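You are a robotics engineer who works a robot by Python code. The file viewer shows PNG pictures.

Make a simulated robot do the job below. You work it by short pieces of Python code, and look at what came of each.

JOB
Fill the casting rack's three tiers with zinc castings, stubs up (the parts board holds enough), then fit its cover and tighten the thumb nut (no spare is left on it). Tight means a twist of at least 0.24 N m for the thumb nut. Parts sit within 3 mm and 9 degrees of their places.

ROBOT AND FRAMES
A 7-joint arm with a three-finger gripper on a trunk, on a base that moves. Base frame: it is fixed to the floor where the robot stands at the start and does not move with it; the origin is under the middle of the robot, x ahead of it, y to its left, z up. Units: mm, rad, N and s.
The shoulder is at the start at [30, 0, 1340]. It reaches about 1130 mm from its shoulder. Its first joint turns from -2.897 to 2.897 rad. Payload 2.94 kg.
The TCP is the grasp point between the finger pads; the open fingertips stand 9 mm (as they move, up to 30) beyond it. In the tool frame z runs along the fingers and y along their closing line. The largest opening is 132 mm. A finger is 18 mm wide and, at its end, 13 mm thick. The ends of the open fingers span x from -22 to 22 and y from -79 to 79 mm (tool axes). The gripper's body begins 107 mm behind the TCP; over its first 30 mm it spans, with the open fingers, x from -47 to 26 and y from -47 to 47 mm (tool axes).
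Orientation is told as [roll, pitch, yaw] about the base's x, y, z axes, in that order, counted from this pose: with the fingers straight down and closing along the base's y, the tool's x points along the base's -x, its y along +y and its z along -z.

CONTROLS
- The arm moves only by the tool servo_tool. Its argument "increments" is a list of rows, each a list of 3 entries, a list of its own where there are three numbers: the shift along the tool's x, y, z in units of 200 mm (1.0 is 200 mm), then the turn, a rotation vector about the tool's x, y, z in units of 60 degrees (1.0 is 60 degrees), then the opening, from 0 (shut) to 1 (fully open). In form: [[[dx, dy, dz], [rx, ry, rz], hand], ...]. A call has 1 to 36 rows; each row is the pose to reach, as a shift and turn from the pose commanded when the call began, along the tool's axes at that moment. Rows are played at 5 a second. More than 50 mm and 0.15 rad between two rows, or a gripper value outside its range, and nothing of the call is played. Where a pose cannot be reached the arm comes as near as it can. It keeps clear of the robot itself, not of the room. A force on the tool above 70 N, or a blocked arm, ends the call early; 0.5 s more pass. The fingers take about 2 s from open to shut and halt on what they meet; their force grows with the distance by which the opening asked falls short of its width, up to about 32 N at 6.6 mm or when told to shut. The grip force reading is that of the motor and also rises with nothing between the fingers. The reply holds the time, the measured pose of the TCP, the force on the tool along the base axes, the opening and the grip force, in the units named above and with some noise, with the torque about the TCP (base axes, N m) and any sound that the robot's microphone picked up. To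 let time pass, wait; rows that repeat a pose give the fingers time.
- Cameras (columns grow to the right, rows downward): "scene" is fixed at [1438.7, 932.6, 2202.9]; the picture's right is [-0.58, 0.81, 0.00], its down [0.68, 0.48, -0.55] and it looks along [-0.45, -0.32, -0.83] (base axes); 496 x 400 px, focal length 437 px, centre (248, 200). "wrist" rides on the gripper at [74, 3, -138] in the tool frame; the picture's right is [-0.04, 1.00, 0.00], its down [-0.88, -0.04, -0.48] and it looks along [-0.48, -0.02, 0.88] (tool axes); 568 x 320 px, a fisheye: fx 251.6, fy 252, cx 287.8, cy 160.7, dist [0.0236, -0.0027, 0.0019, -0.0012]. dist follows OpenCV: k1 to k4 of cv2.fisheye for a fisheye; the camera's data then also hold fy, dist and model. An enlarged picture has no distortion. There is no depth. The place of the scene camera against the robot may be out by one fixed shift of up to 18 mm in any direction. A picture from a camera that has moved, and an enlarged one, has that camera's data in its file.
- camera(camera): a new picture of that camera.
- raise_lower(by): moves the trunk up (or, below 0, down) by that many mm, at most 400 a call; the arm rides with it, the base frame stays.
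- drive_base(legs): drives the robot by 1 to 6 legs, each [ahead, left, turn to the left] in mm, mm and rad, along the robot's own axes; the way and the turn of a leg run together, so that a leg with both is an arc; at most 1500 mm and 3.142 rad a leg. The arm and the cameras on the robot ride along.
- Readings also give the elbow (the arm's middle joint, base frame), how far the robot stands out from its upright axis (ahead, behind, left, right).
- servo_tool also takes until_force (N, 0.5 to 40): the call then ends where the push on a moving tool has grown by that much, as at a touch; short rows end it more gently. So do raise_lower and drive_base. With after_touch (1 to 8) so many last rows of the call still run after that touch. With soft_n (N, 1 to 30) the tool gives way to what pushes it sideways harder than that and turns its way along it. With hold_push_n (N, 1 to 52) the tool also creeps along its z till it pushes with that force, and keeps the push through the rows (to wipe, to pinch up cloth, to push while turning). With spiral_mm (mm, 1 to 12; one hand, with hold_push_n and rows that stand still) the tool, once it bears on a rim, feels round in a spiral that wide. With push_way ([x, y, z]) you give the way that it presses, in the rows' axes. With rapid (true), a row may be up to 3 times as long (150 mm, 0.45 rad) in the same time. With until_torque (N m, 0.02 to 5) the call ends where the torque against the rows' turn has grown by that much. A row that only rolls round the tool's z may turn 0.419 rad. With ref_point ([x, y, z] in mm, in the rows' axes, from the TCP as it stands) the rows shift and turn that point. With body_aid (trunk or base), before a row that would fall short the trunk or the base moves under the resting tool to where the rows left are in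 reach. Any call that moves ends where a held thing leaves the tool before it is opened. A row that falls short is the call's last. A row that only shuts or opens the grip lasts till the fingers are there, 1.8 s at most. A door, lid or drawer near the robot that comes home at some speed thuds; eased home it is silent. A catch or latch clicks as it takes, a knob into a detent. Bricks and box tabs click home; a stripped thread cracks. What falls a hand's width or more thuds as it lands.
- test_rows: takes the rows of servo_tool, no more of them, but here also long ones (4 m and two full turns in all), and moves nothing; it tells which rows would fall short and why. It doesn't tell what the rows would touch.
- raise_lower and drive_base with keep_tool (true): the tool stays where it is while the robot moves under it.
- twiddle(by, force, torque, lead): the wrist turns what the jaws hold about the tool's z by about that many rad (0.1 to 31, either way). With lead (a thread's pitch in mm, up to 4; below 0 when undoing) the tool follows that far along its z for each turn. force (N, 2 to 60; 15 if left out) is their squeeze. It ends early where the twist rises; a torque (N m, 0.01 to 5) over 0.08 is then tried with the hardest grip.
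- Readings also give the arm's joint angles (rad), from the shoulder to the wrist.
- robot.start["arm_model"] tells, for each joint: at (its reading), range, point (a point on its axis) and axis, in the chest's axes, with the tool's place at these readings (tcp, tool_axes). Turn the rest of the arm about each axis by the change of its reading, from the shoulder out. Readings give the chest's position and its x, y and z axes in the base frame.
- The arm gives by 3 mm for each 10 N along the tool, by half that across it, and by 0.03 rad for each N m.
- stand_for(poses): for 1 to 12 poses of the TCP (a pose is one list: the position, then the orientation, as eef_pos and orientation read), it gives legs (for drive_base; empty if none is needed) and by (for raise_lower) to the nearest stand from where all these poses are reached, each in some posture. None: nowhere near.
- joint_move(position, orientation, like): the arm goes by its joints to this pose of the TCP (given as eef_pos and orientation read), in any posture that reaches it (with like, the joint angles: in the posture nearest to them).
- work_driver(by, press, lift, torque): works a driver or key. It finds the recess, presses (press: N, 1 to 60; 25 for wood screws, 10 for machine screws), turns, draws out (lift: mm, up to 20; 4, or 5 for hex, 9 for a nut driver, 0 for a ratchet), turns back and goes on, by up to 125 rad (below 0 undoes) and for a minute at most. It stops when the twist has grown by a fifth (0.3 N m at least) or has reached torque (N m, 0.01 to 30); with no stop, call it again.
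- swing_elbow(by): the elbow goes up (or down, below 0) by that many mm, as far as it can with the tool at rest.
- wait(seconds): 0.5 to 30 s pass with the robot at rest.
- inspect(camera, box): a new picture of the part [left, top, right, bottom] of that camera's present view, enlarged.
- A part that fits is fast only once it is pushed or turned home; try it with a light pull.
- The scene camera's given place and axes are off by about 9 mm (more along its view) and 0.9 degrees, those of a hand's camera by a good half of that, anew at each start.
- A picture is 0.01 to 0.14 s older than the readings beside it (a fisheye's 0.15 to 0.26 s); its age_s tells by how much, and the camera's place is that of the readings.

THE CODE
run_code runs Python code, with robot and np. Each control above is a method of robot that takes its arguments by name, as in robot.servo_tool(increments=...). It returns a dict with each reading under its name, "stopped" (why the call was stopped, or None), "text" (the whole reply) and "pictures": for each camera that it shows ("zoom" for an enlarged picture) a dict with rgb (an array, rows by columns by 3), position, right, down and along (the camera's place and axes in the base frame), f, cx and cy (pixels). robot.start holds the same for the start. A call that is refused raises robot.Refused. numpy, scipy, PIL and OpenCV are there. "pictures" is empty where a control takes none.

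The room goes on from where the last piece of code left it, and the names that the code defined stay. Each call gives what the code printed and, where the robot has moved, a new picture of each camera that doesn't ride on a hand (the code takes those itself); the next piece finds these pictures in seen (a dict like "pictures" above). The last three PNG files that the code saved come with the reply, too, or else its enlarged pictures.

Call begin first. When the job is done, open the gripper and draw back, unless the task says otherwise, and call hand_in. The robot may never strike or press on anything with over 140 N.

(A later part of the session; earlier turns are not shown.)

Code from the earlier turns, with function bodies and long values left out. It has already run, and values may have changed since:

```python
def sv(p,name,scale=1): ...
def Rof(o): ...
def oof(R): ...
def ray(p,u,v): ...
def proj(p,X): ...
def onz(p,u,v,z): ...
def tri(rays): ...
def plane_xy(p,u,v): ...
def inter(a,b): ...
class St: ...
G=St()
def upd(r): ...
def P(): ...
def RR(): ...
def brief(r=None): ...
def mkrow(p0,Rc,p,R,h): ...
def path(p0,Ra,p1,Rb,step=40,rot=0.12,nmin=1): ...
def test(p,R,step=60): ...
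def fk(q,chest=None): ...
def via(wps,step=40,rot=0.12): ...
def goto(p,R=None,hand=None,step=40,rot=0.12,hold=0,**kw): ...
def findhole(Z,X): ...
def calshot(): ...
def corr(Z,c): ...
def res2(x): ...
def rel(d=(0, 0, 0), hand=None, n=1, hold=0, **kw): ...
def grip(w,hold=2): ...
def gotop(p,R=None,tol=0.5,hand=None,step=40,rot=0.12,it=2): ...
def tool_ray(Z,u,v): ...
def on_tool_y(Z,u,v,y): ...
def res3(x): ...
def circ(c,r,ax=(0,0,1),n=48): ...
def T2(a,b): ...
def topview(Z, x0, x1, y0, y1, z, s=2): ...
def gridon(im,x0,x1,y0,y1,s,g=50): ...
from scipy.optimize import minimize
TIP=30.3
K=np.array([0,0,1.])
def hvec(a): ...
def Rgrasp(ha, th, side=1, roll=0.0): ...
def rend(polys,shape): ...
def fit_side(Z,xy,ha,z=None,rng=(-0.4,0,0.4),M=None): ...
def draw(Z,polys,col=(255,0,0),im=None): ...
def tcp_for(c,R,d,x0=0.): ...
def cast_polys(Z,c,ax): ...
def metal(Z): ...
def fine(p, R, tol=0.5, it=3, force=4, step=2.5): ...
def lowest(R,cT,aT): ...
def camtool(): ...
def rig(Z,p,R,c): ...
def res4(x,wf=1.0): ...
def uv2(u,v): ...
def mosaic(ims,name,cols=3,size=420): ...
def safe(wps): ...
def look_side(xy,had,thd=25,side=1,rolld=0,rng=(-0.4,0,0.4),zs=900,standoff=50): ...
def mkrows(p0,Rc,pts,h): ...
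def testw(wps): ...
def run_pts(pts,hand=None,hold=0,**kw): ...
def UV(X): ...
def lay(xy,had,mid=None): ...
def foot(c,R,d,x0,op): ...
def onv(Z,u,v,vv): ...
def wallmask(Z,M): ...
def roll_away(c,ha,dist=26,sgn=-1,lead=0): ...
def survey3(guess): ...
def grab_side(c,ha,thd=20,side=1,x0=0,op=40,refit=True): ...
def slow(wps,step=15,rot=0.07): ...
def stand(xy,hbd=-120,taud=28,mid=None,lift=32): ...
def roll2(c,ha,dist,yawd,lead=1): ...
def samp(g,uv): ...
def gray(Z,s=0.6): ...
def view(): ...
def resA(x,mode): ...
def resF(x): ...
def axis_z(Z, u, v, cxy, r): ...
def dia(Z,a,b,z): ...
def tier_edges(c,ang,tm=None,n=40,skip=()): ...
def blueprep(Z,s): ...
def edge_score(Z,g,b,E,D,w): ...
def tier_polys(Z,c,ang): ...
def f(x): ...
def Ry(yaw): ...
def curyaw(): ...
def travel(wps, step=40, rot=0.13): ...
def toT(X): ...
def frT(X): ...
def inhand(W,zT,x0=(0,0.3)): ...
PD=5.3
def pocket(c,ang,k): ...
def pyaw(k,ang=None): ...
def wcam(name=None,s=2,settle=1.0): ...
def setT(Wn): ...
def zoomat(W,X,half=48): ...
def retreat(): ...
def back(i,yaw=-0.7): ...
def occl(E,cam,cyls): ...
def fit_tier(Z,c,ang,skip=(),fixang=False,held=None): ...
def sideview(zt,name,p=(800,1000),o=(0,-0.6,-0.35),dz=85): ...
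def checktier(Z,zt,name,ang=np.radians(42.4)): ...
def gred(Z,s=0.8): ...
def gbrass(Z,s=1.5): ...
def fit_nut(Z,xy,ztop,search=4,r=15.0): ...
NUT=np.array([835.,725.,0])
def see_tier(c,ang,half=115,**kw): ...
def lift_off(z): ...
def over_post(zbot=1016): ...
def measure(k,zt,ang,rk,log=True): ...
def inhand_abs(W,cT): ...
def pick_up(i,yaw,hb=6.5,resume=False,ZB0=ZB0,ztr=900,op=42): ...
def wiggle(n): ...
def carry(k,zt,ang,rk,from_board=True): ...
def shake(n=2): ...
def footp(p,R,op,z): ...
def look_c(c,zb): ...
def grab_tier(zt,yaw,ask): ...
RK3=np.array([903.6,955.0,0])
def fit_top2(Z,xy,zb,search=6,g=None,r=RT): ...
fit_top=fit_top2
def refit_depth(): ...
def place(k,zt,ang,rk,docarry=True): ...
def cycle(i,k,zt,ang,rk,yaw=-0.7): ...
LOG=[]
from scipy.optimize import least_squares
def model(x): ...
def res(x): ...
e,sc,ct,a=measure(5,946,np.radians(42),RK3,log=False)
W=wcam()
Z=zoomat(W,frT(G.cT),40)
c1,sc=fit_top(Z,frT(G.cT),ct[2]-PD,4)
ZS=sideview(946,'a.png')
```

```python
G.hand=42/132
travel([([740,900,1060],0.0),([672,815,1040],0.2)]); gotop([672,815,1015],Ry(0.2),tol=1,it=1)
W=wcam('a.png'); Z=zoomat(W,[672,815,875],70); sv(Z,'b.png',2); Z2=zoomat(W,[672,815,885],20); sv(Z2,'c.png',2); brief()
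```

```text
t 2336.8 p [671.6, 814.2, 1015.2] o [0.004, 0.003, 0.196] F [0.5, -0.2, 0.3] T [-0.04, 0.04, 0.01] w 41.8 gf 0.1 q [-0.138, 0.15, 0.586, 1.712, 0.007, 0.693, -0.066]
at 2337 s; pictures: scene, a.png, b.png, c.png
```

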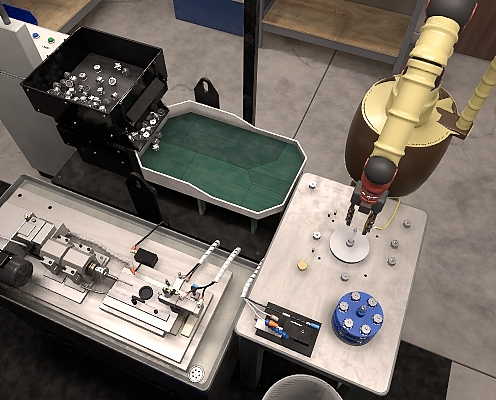

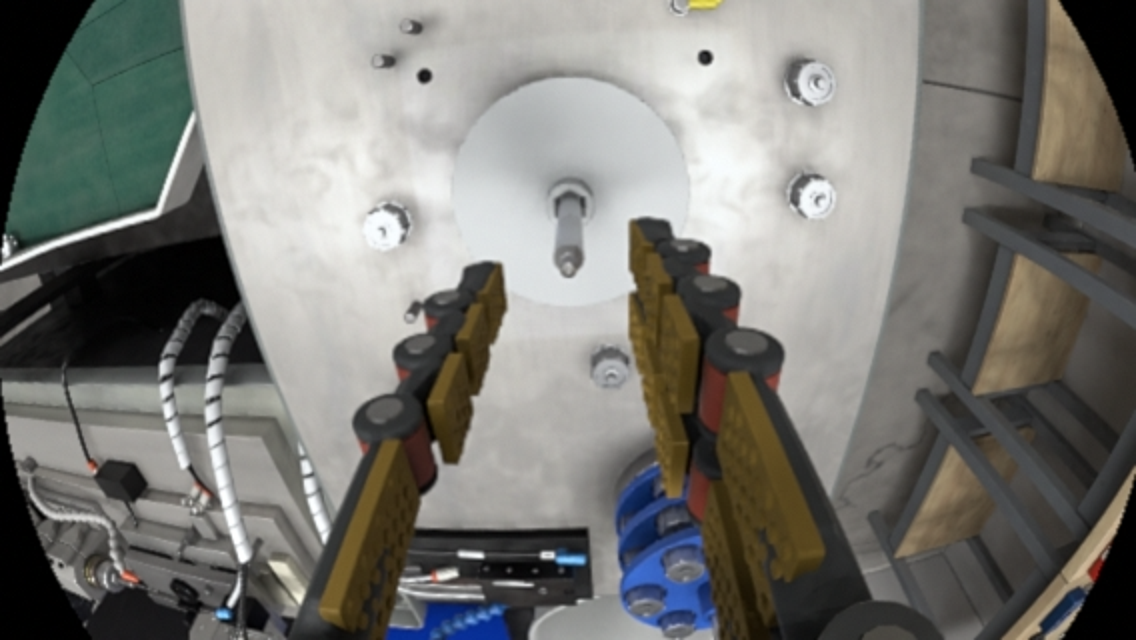

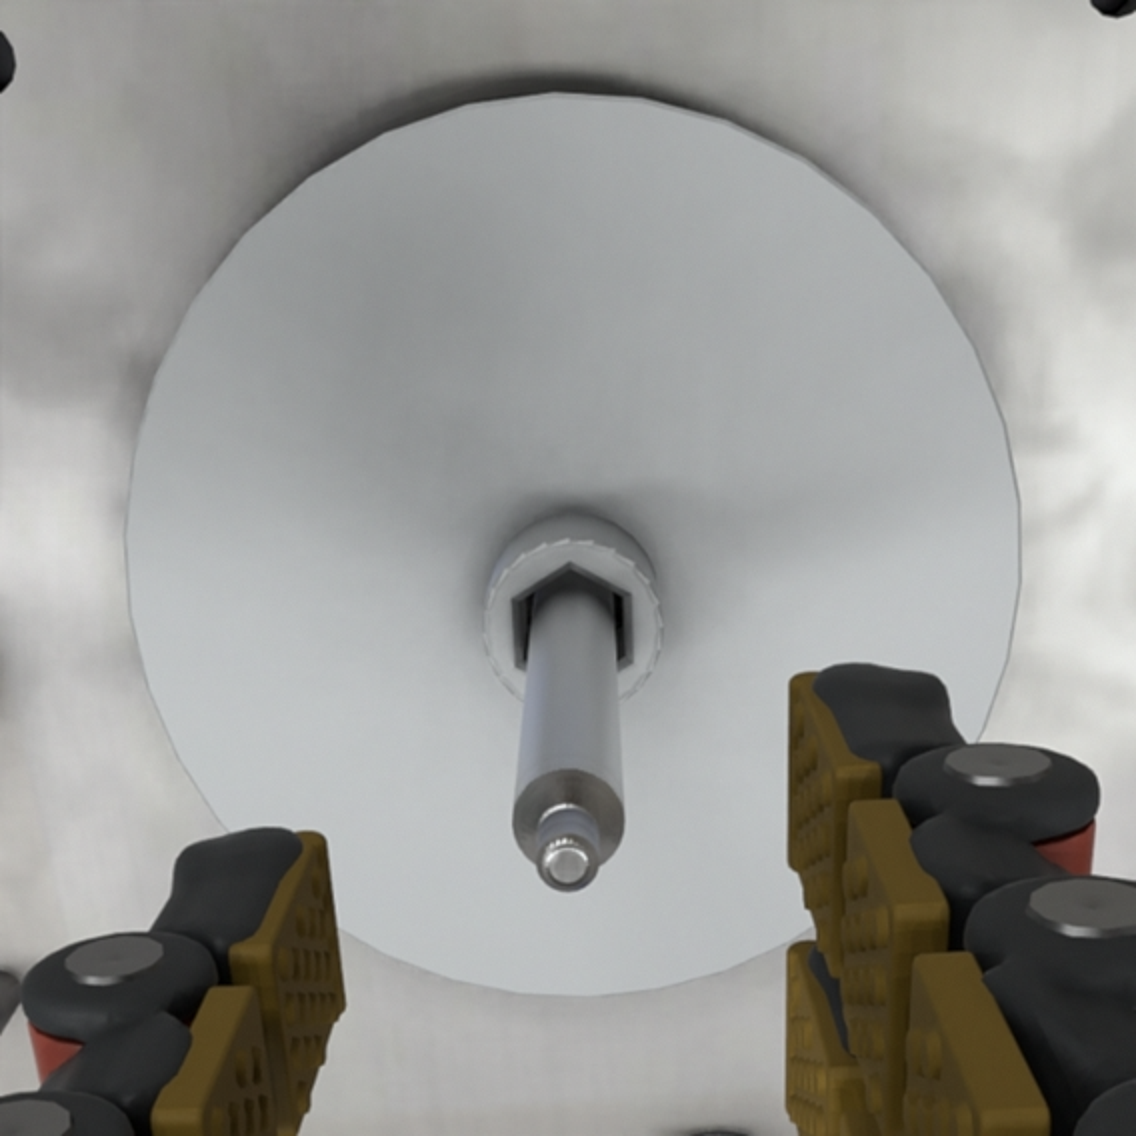

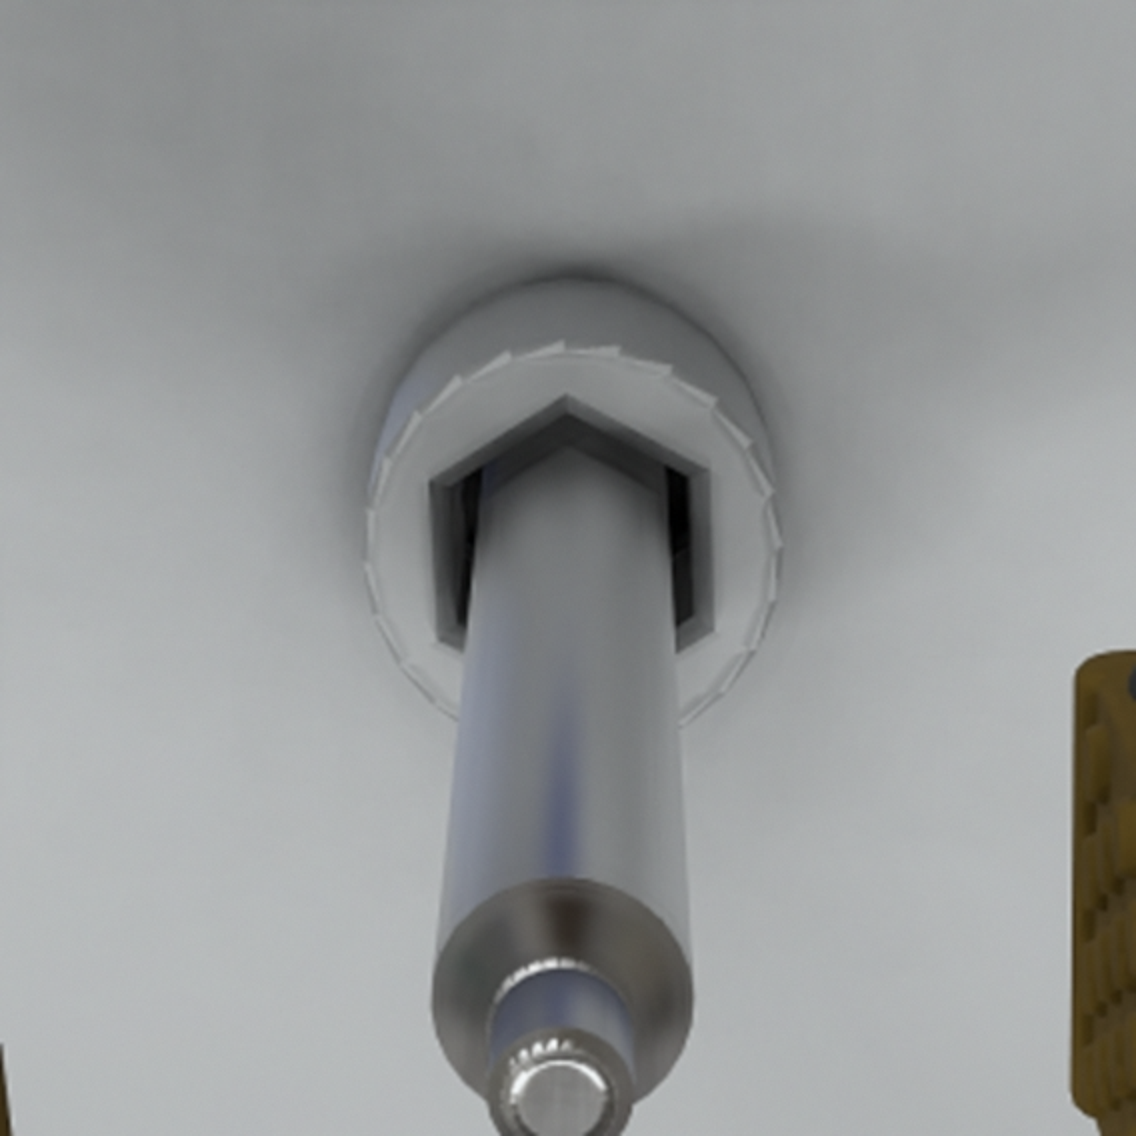

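```python
V=np.array([(567,393),(429,481),(438,645),(713,631),(709,469)])/2
for z in (882,886,890):
    X=np.array([onz(Z2,u,v,z) for u,v in V])
    def res(x):
        a=np.arctan2(X[:,1]-x[1],X[:,0]-x[0]); k=np.round((a-x[3])/(np.pi/3)); Q=np.c_[x[0]+x[2]*np.cos(x[3]+k*np.pi/3),x[1]+x[2]*np.sin(x[3]+k*np.pi/3)]
        return (X[:,:2]-Q).ravel()
    s=least_squares(res,[672,815,9,np.radians(11)]); print(z,s.x[:3],np.degrees(s.x[3]),np.abs(s.fun).max(),'hub dia',dia(Z2,(364,545),(783,545),z))
for z in (862,865,868,871):
    E=np.array([onz(Z,u/2,v/2,z) for u,v in [(125,540),(1021,540),(560,93),(575,996),(310,178),(875,215),(175,750),(975,742)]])
    s=least_squares(lambda x:np.hypot(E[:,0]-x[0],E[:,1]-x[1])-x[2],[672,815,66]); print(z,s.x,np.abs(s.fun).max())
print('hub base',onz(Z2,570/2,277/2,867.7), 'hub top near',onz(Z2,570/2,343/2,886), G.off)
```

```text
882 [671.77 814.92   9.87] 11.043895967359546 0.18010677331324132 hub dia 25.534331384397447
886 [670.7  814.76   9.71] 11.043896052043706 0.17729421864692085 hub dia 25.13558823456338
890 [669.64 814.59   9.56] 11.043895823066132 0.17448174395804017 hub dia 24.736845084729197
862 [671.86 815.15  67.45] 0.18309431261891973
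865 [671.12 815.03  66.72] 0.18110522483679858
868 [670.37 814.91  65.99] 0.17911613798410997
871 [669.63 814.8   65.26] 0.17712705183977562
hub base [658.15 812.73 867.7 ] hub top near [658.19 812.73 886.  ] [1.21 0.95 0.97]
at 2337 s; pictures: none, as the robot has not moved
```

```python
def hexpts(c,a,r=9.7): return np.array([c+r*hvec(a+k*np.pi/3) for k in range(7)])
def fit_hex(Z,c,a,search=3,pinr=7.5,pintop=975):
    g=gray(Z,1.0); w=0.35; t=np.linspace(0.08,0.92,10)
    def geo(x):
        cc=c+[x[0],x[1],0]; aa=a+x[2]/10; V=hexpts(cc,aa)
        E=np.vstack([V[k]+np.outer(t,V[k+1]-V[k]) for k in range(6)]); N=np.repeat([hvec(aa+(k+.5)*np.pi/3) for k in range(6)],10,0)
        return cc,aa,E,N
    cc,aa,E,N=geo([0,0,0]); m=occl(E,Z['position'],[(c,pinr,c[2]+3,pintop)]).astype(float) if pinr else np.ones(60)
    def f(x):
        cc,aa,E,N=geo(x); return -(m*np.tanh((samp(g,proj(Z,E+N*w))-samp(g,proj(Z,E-N*w)))/0.4)).sum()/m.sum()
    x0=np.array(min((f((i,j,0)),i,j,0) for i in np.arange(-search,search+.1,0.3) for j in np.arange(-search,search+.1,0.3))[1:])
    s=minimize(f,x0,method='Nelder-Mead',options=dict(initial_simplex=np.vstack([x0,x0+0.25*np.eye(3)]),xatol=0.01,fatol=1e-4))
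    cc,aa,E,N=geo(s.x); return cc,aa,-s.fun
def see_hex(c,a,half=34,**kw):
    W=wcam(); c=np.array(c,float); Z=zoomat(W,c,half); c,a,sc=fit_hex(Z,c,a,**kw); G.Z=Z
    G.last=draw(Z,[proj(Z,hexpts(c,a)),proj(Z,circ(c,12.5)),proj(Z,circ(c-K*18.5,12.5))]); print('  hex',c,round(np.degrees(a),2),round(sc,2),'T',toT(c),'off',G.off); return c,a,sc
LOG.clear(); R=Ry(0.2); HH=18.5
c,a,sc=see_hex([670.7,814.8,886],np.radians(11),24); LOG.append(G.last); assert sc>0.5
ok=fine(c-K*HH+K*(TIP+8)+G.off,R,force=3,step=4,tol=0.8,it=2); brief()
c,a,sc=see_hex(c,a); LOG.append(G.last)
mosaic(LOG,'a.png',cols=2,size=568)
```

```text
hex [670.78 814.71 886.  ] 10.76 0.85 T [ -1.16   0.77 128.24] off [1.21 0.95 0.97]
t 2344.5 p [672.6, 818.7, 905.5] o [-0.003, -0.002, 0.203] F [0.3, -0.1, 0.8] T [0.03, 0.0, 0.0] w 41.2 gf 0.0 q [-0.148, 0.305, 0.682, 1.658, -0.002, 0.49, -0.058]
  hex [669.8  813.68 886.  ] 10.78 0.74 T [ 2.26 -2.64 20.08] off [ 0.15  1.88 -0.29]
at 2346 s; pictures: scene, a.png
```

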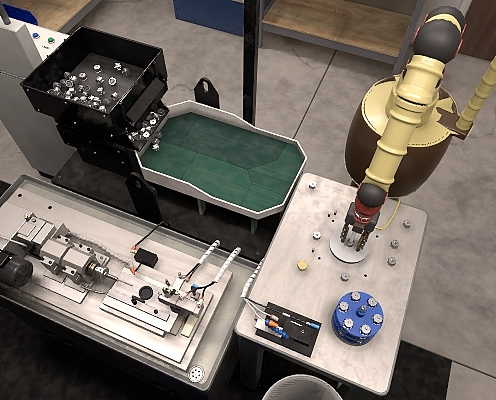

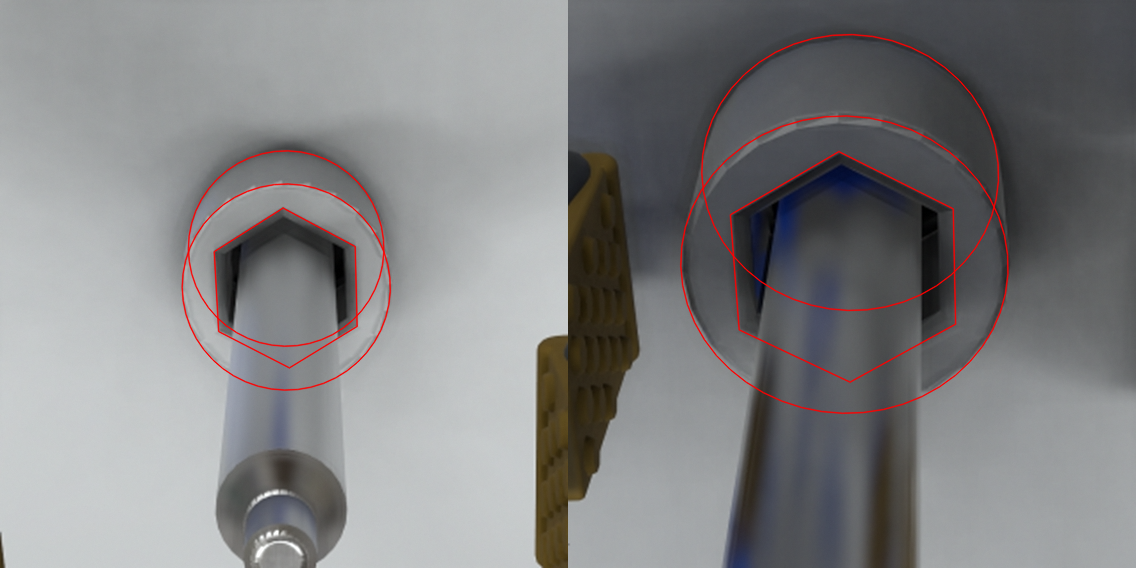

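```python
LOG.clear()
for j in range(4):
    t=toT(c)-[0,0.3,TIP+3.0-HH]
    if np.linalg.norm(t[:2])<0.6 and abs(t[2])<1.2: break
    r=rel(G.Rt@t,n=3,hold=1,until_force=3)
    c,a,sc=see_hex(c,a)
LOG.append(G.last)
grip(31,1); grip(19,4); brief()
c,a,sc=see_hex(c,a); t0=toT(c)
r=rel([0,0,8],n=8,hold=2,soft_n=2); brief()
W=wcam(); c,a,sc=see_hex(frT(t0),a); LOG.append(G.last)
mosaic(LOG,'a.png',cols=2,size=568); sv(W,'b.png',2)
```

```text
hex [671.54 813.26 886.  ] 10.45 0.77 T [-0.11  0.61 16.16] off [-0.17  1.56 -0.86]
  hex [669.83 813.04 886.  ] 10.19 0.76 T [ 0.1   0.34 12.93] off [0.08 1.46 0.67]
  hex [670.06 814.54 886.  ] 10.33 0.76 T [-1.22 -0.65 15.05] off [1.15 0.05 1.26]
  hex [670.44 814.69 886.  ] 10.01 0.76 T [ 0.67  0.77 14.3 ] off [-0.4   0.33  0.8 ]
t 2356.3 p [671.3, 814.4, 900.6] o [-0.003, -0.001, 0.205] F [0.4, 0.0, 0.4] T [0.04, -0.04, -0.04] w 24.7 gf 24.4 q [-0.141, 0.312, 0.686, 1.656, -0.005, 0.483, -0.061]
  hex [670.04 813.21 886.  ] 9.58 0.59 T [ 1.2   0.39 14.65] off [ 0.06  1.29 -0.06]
t 2359.6 p [671.6, 814.3, 908.2] o [-0.003, 0.001, 0.205] F [0.3, -0.1, -0.7] T [0.01, -0.03, -0.02] w 24.7 gf 24.2 q [-0.141, 0.298, 0.681, 1.662, -0.005, 0.496, -0.061]
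  hex [670.1  813.77 892.89] 10.11 0.59 T [ 1.2   0.35 14.65] off [0.37 0.78 0.75]
at 2362 s; pictures: scene, a.png, b.png
```

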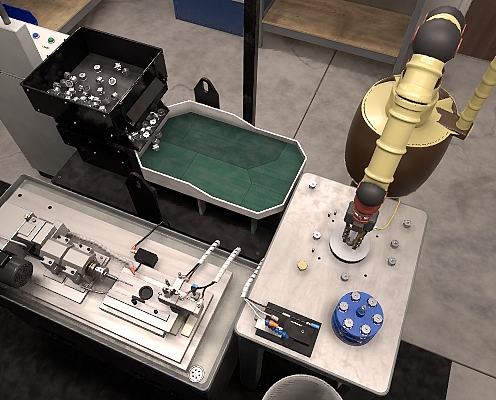

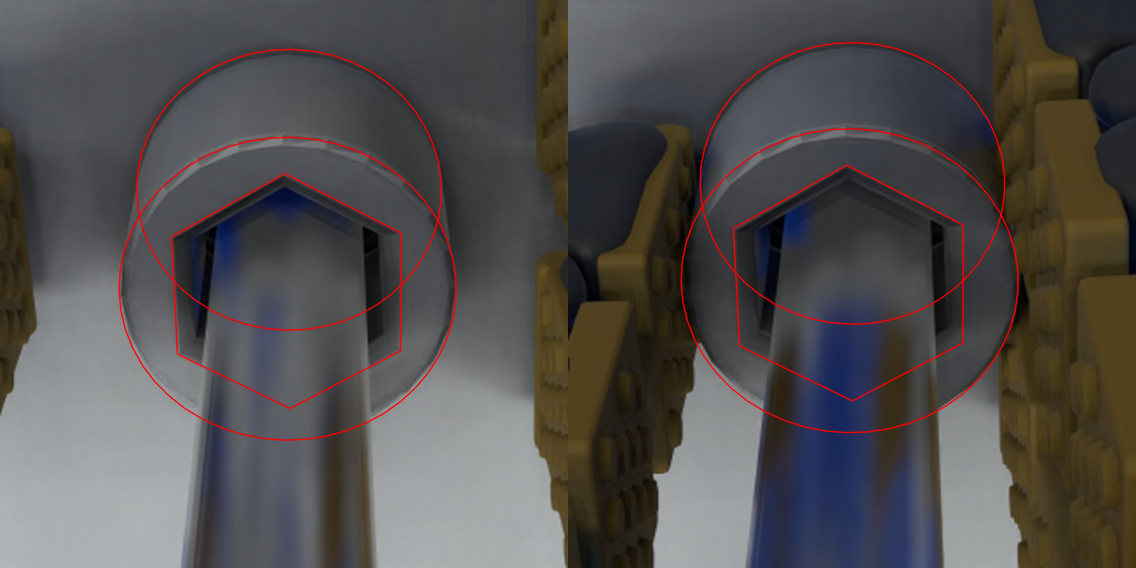

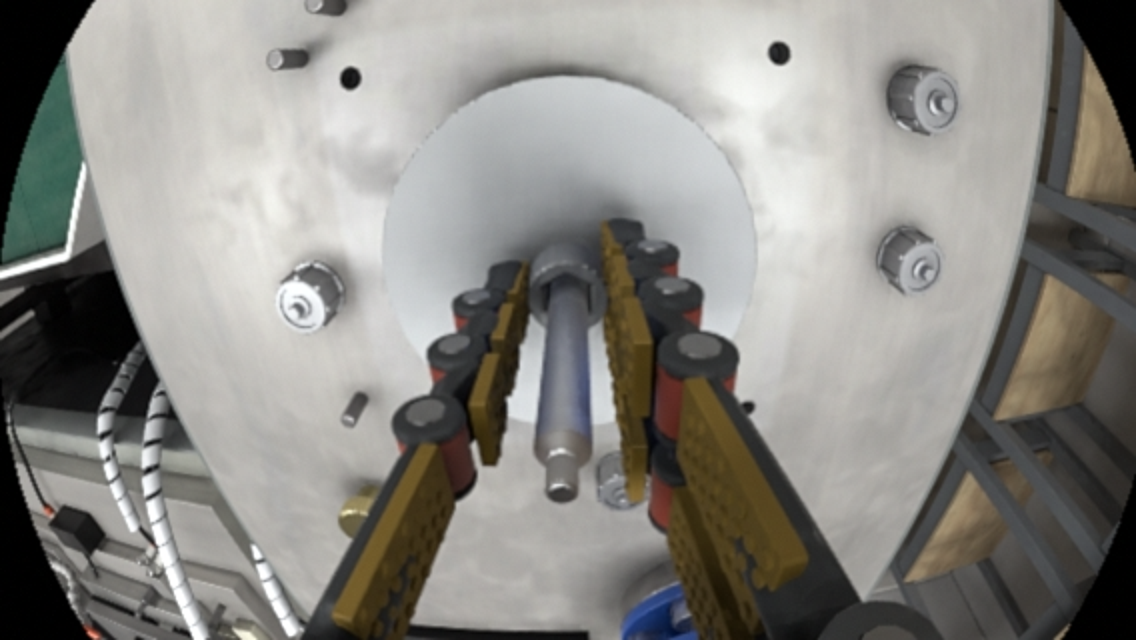

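```python
LOG.clear()
lift_off(1035)
W=wcam(); c,a,sc=see_hex(frT(t0),a,pinr=0); LOG.append(G.last)
hT=toT(c); G.tT=hT+[0,0,HH]; G.thick=5; G.aRel=a+np.radians(30)-np.arctan2(-G.Rt[1,0],-G.Rt[0,0]); print(G.tT,G.aRel)
Z=zoomat(W,frT(G.tT),115); LOG.append(draw(Z,[proj(Z,circ(frT(G.tT),66.4,G.Rt[:,2]))]))
mosaic(LOG,'a.png',cols=2,size=568)
```

```text
t 2367.2 p [671.7, 815.3, 1037.3] o [-0.003, 0.001, 0.205] F [0.0, 0.9, -1.6] T [0.01, -0.01, 0.01] w 24.7 gf 24.4 q [-0.141, 0.124, 0.569, 1.716, -0.003, 0.731, -0.063]
  hex [ 670.29  812.08 1020.52] 10.95 0.33 T [ 1.82 -0.81 14.66] off [0.11 2.01 1.92]
[ 1.82 -0.81 33.16] 0.5094116944888784
at 2369 s; pictures: scene, a.png
```

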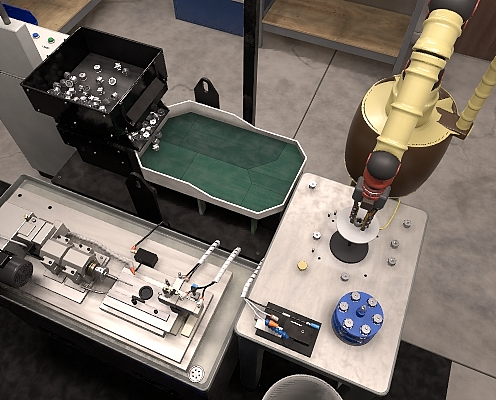

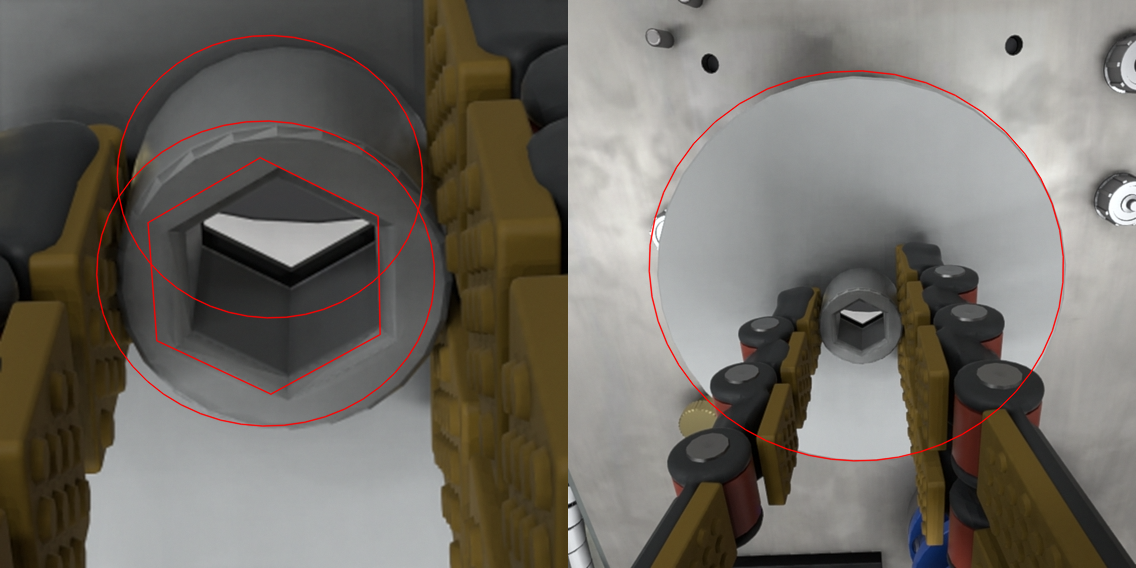

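```python
LOG.clear()
hT=np.array([1.15,0.35,14.65]); G.tT=hT+[0,0,HH]; G.aRel=np.radians(10.3+30)-0.205
W=wcam(); c=frT(hT); Z=zoomat(W,c,34); LOG.append(draw(Z,[proj(Z,hexpts(c,np.radians(10.3))),proj(Z,circ(c,12.5)),proj(Z,circ(c-K*18.5,12.5))]))
Z=zoomat(W,frT(G.tT),115); LOG.append(draw(Z,[proj(Z,circ(frT(G.tT),66.4,G.Rt[:,2]))]))
R,p=over_post(1016); print(p)
W=wcam('b.png'); Z=zoomat(W,frT(hT),34); LOG.append(Z['rgb']); print(G.off)
mosaic(LOG,'a.png',cols=3,size=500)
```

```text
yaw 0.24165191429188093
t 2378.4 p [906.5, 957.1, 1053.8] o [-0.005, -0.002, 0.24] F [-0.6, 0.1, -1.0] T [-0.01, -0.02, 0.01] w 24.7 gf 24.7 q [-0.284, 0.77, 0.269, 0.946, -0.003, 1.148, 0.044]
[ 904.4   955.24 1054.15]
[ 1.57 -0.08 -0.09]
at 2379 s; pictures: scene, b.png, a.png
```

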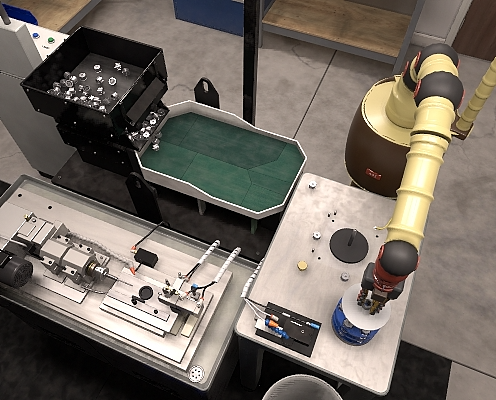

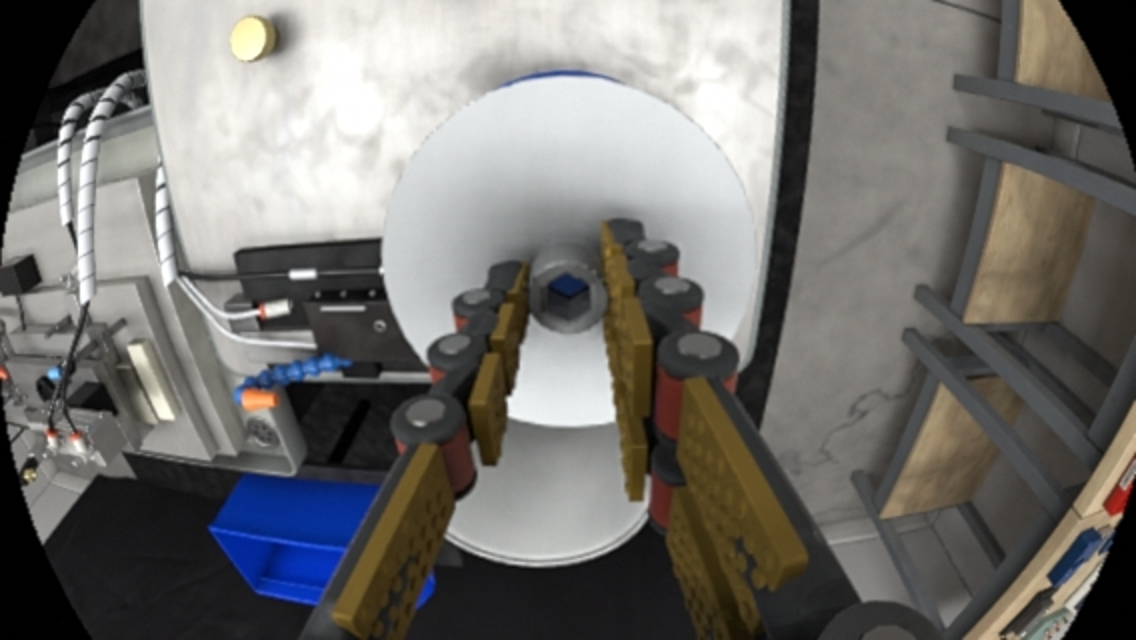

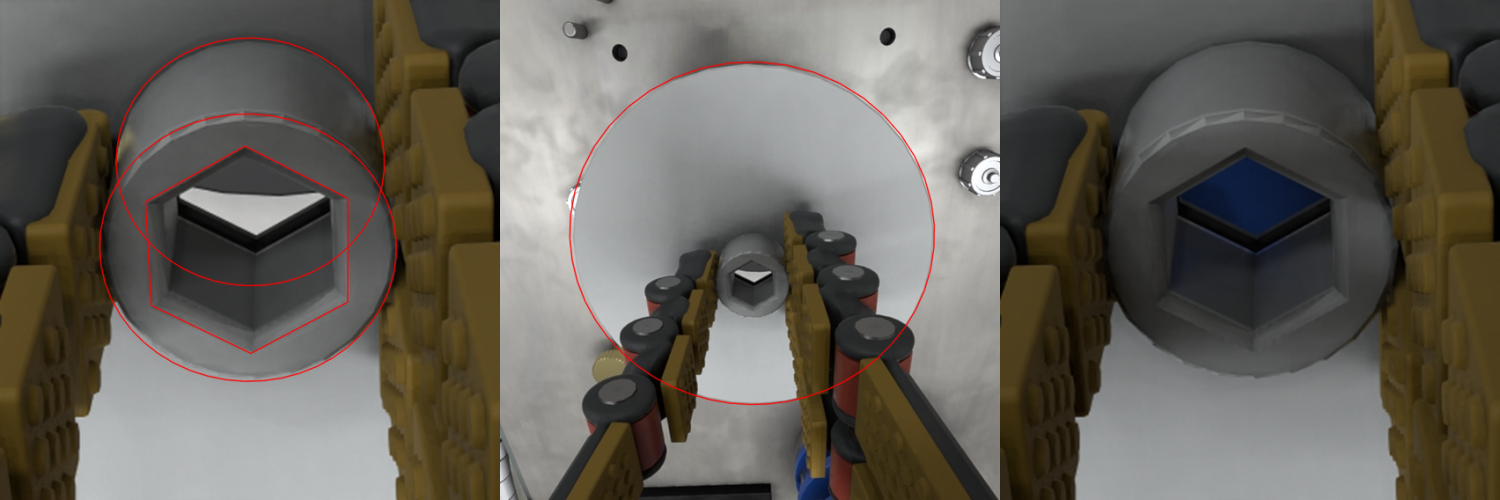

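```python
upd(robot.wait(seconds=1)); print(P())
d=p-P(); rel([d[0]*0.7,d[1]*0.7,0],n=1,hold=2); print(P())
r=rel([0,0,-20],n=10,hold=1,until_force=3); brief()
W=wcam(); Z=zoomat(W,frT(hT),34); sv(Z,'a.png',1); print(G.Pt,G.off)
```

```text
[ 906.4  957.3 1053.7]
[ 903.8  956.8 1053.6]
t 2383.5 p [902.8, 955.0, 1033.3] o [-0.002, -0.006, 0.249] F [0.1, -0.7, -0.5] T [0.02, 0.01, 0.02] w 24.7 gf 24.7 q [-0.283, 0.77, 0.291, 0.965, -0.002, 1.101, 0.033]
[ 901.44  955.61 1032.43] [ 1.16 -0.71  0.57]
at 2385 s; pictures: scene, a.png
```

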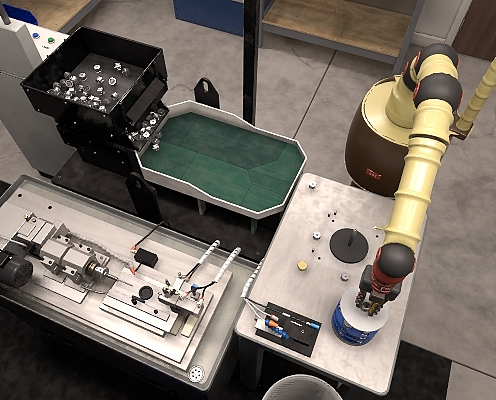

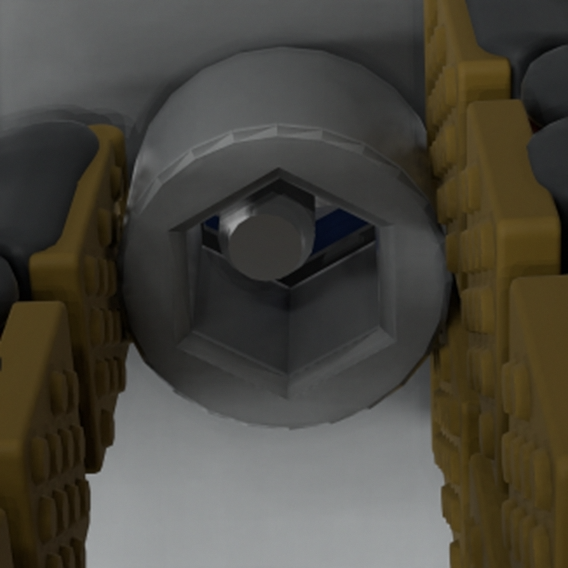

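```python
X=onz(Z,265,247,1007); e=X-frT(hT); print('stud',X,'err',e)
e[2]=0; e=np.clip(e,-2.5,2.5)
r=rel(e,n=2,hold=1,until_force=3); brief()
r=rel([0,0,-14],n=14,hold=1,soft_n=2,until_force=6); brief()
W=wcam(); Z=zoomat(W,frT(hT),34); sv(Z,'a.png',1); print(G.Pt,G.off)
```

```text
stud [ 902.46  954.69 1007.  ] err [  2.09  -1.   -10.77]
t 2385.3 p [905.7, 954.5, 1033.4] o [-0.002, -0.006, 0.249] F [0.3, 0.1, -0.6] T [-0.02, 0.01, 0.0] w 24.7 gf 24.7 q [-0.279, 0.775, 0.288, 0.958, -0.002, 1.107, 0.03]
t 2388.5 p [904.7, 953.8, 1019.2] o [-0.002, -0.006, 0.249] F [0.1, -0.1, -1.6] T [0.0, -0.02, 0.0] w 24.7 gf 24.2 q [-0.281, 0.782, 0.298, 0.965, -0.002, 1.082, 0.031]
[ 903.87  953.09 1019.35] [0.73 0.71 0.05]
at 2390 s; pictures: scene, a.png
```

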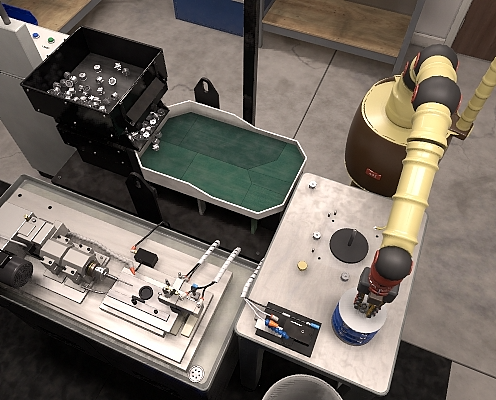

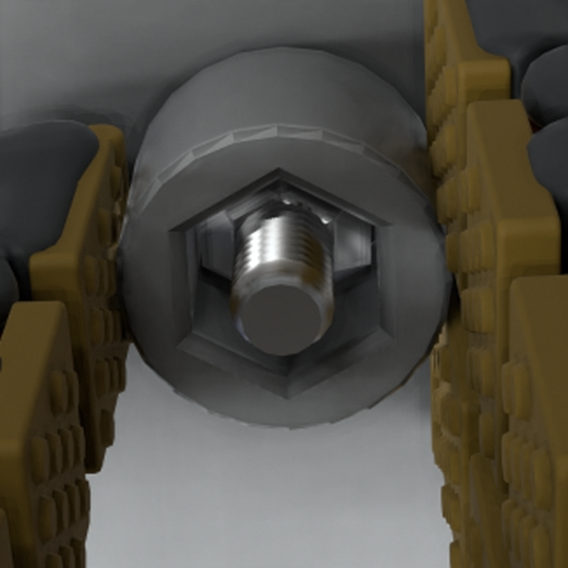

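```python
r=rel([0,0,-14],n=14,hold=1,soft_n=2,until_force=6); brief()
W=wcam(); Z=zoomat(W,frT(hT),34); sv(Z,'a.png',1); print(G.Pt,G.off,G.r['force'],'cover bottom',G.Pt[2]-G.tT[2]-5)
```

```text
STOPPED: stopped in row 12: the force on the tool changed by as much as was asked; the commanded pose now lies on the row's line, as far along as the tool got
t 2392.3 p [904.0, 953.7, 1012.3] o [-0.002, -0.006, 0.249] F [0.1, 0.3, 1.2] T [0.01, 0.02, -0.04] w 24.7 gf 24.3 q [-0.281, 0.789, 0.302, 0.963, -0.002, 1.073, 0.031]
[ 903.98  953.72 1011.95] [-0.18 -0.02  0.35] [0.5, -0.1, 0.0] cover bottom 973.7983969050991
at 2393 s; pictures: scene, a.png
```

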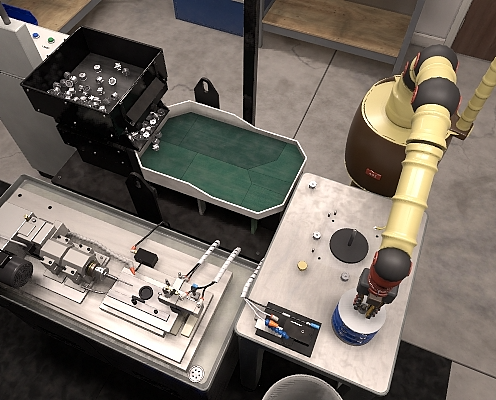

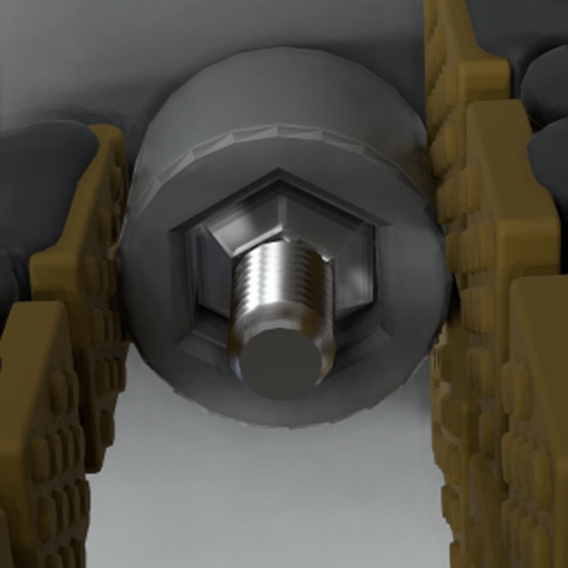

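```python
r=rel([0,0,-5],n=8,hold=1,soft_n=2,until_force=8); brief()
W=wcam(); Z=zoomat(W,frT(hT),34); LOG.clear(); LOG.append(Z['rgb']); print(G.Pt,G.r['force'])
grip(40,4)
W=wcam(); Z=zoomat(W,frT(hT),34); LOG.append(Z['rgb']); print(G.Pt,G.r['force'])
mosaic(LOG,'a.png',cols=2,size=568)
```

```text
t 2395.2 p [903.9, 953.8, 1012.3] o [-0.002, -0.008, 0.249] F [0.6, 0.8, 4.1] T [0.0, 0.05, 0.02] w 24.7 gf 24.5 q [-0.281, 0.789, 0.302, 0.963, -0.002, 1.072, 0.03]
[ 904.    953.78 1011.97] [1.0, 0.6, 4.4]
[ 902.15  952.43 1012.09] [0.2, -0.7, -0.5]
at 2399 s; pictures: scene, a.png
```

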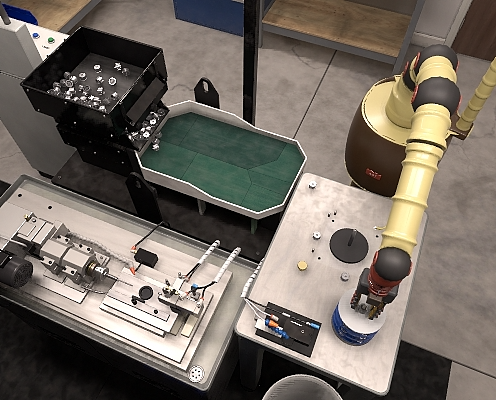

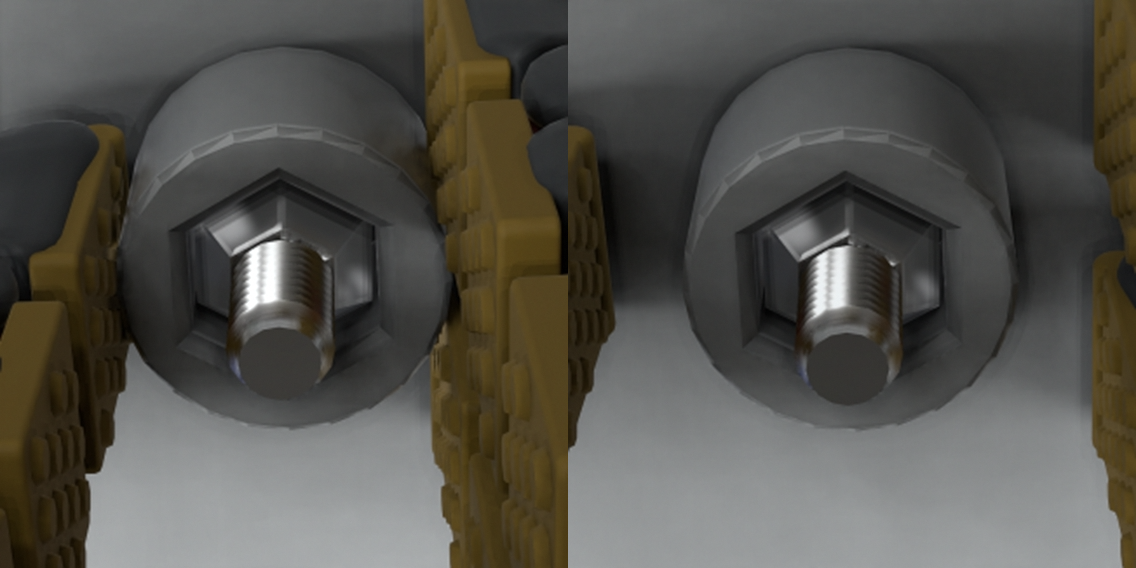

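```python
retreat()
def side2(name,p,o,z,X,half):
    y0=curyaw(); travel([([p[0]+20,p[1]-10,1090],o[2])]); G.hand=0.7
    safe([([p[0],p[1],z],Rof(list(o)))]); W=wcam(); Z=zoomat(W,X,half); sv(Z,name,2); return W,Z
travel([([P()[0],P()[1],1090],curyaw())])
W,ZS=side2('a.png',(800,1000),(0,-0.6,-0.35),1035,[903,955.5,960],80)
Z2=zoomat(W,[903,955.5,995],22); sv(Z2,'b.png',2); print(ZS['position'])
```

```text
[ 681.47 1046.75 1098.67]
at 2407 s; pictures: scene, a.png, b.png
```

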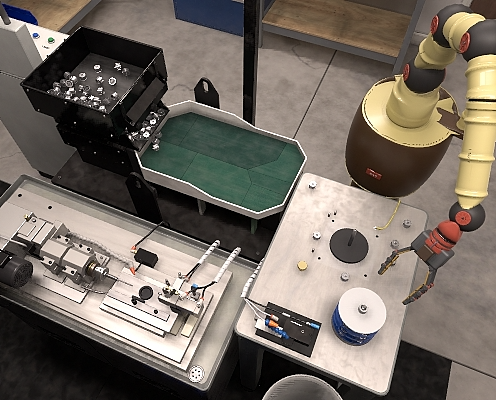

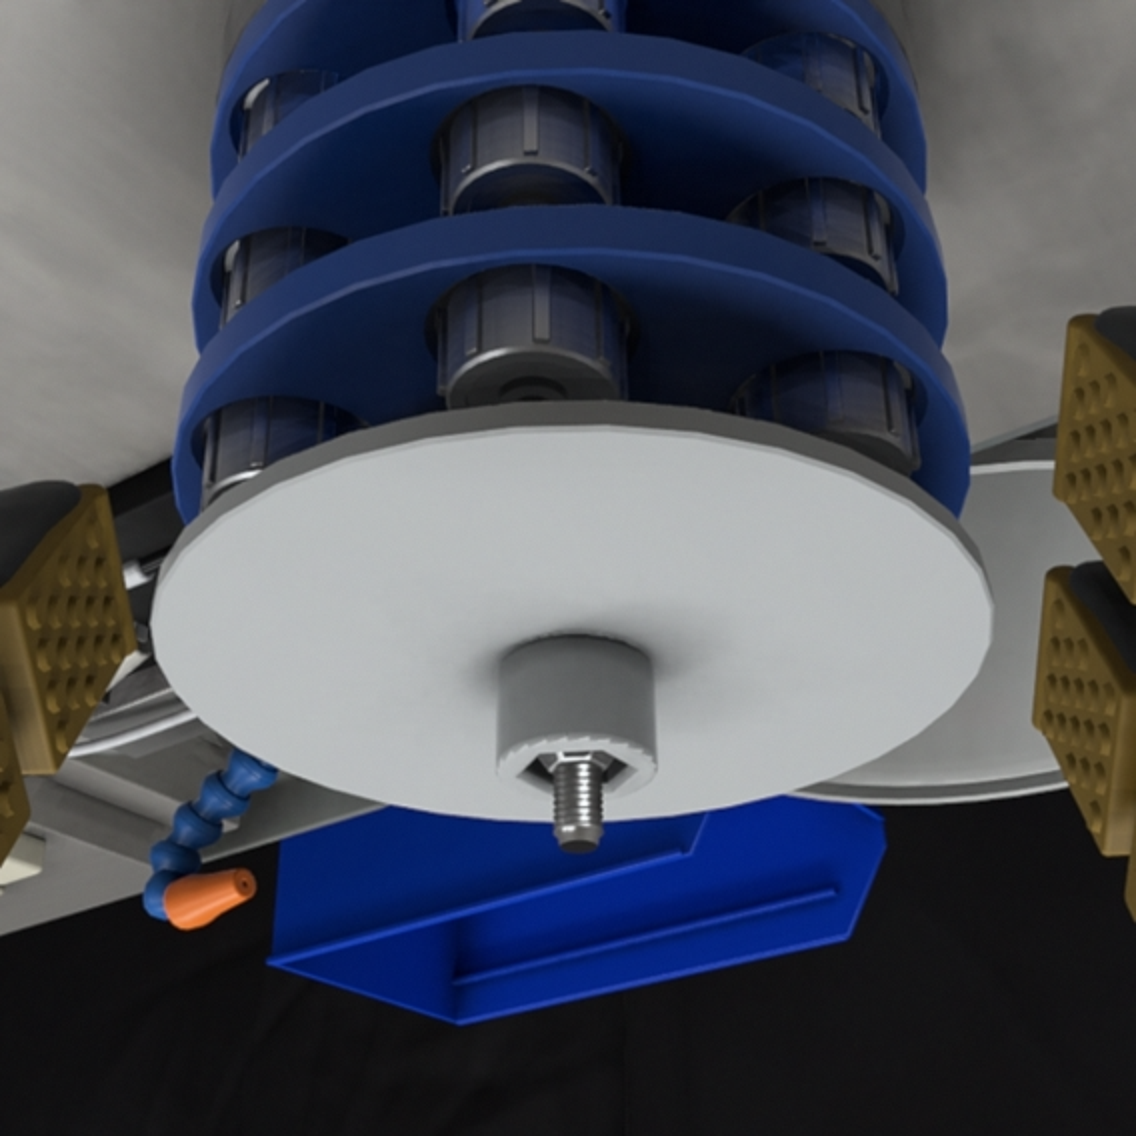

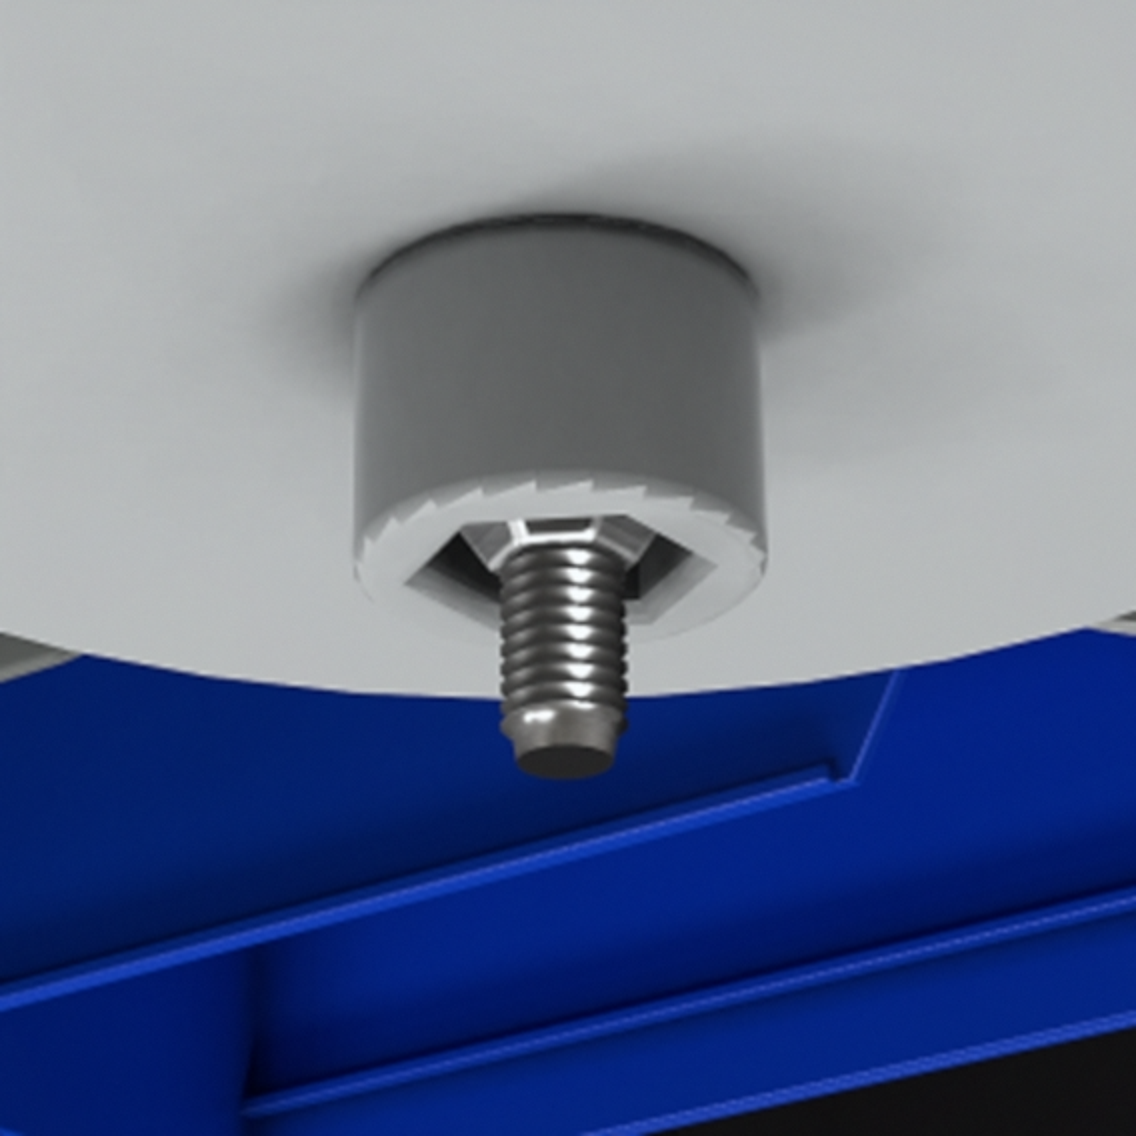

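```python
cc,aa,sc=fit_tier(ZS,np.array([903,955.7,946.]),np.radians(43.6),skip=range(6),fixang=True); print(cc,sc)
cxy=np.array([903.,955.5])
for nm,(u,v) in dict(t2bot=(565,30),t2top=(565,70),t3bot=(568,203),t3top=(568,249),covbot=(572,400),covtop=(572,425)).items(): print(nm,round(axis_z(ZS,u,v,cxy,66.4),1))
for nm,(u,v,r) in dict(hubbase=(560,213,12.5),hubtop=(560,480,12.4),studbase=(562,545,4),thr_end=(563,703,4),studtop=(564,746,3.1)).items(): print(nm,round(axis_z(Z2,u,v,cxy,r),1))
print('stud dia',dia(Z2,(500,650),(628,650),1000))
safe([([820,990,1090],Ry(-0.35))]); G.hand=46/132
travel([([835,860,1070],-0.1),([836,726,960],0.0)]); gotop([836,726,935],Ry(0),tol=1,it=1)
W=wcam('a.png'); Z=zoomat(W,[835.7,725.4,865],30); sv(Z,'b.png',2); print(NUT)
```

```text
[903.09 954.84 947.6 ] 0.495474095724502
t2bot 905.6
t2top 913.7
t3bot 938.9
t3top 947.1
covbot 972.1
covtop 976.0
hubbase 976.9
hubtop 994.6
studbase 995.1
thr_end 1005.4
studtop 1007.7
stud dia 7.820646309507775
[835. 725.   0.]
at 2415 s; pictures: scene, a.png, b.png
```

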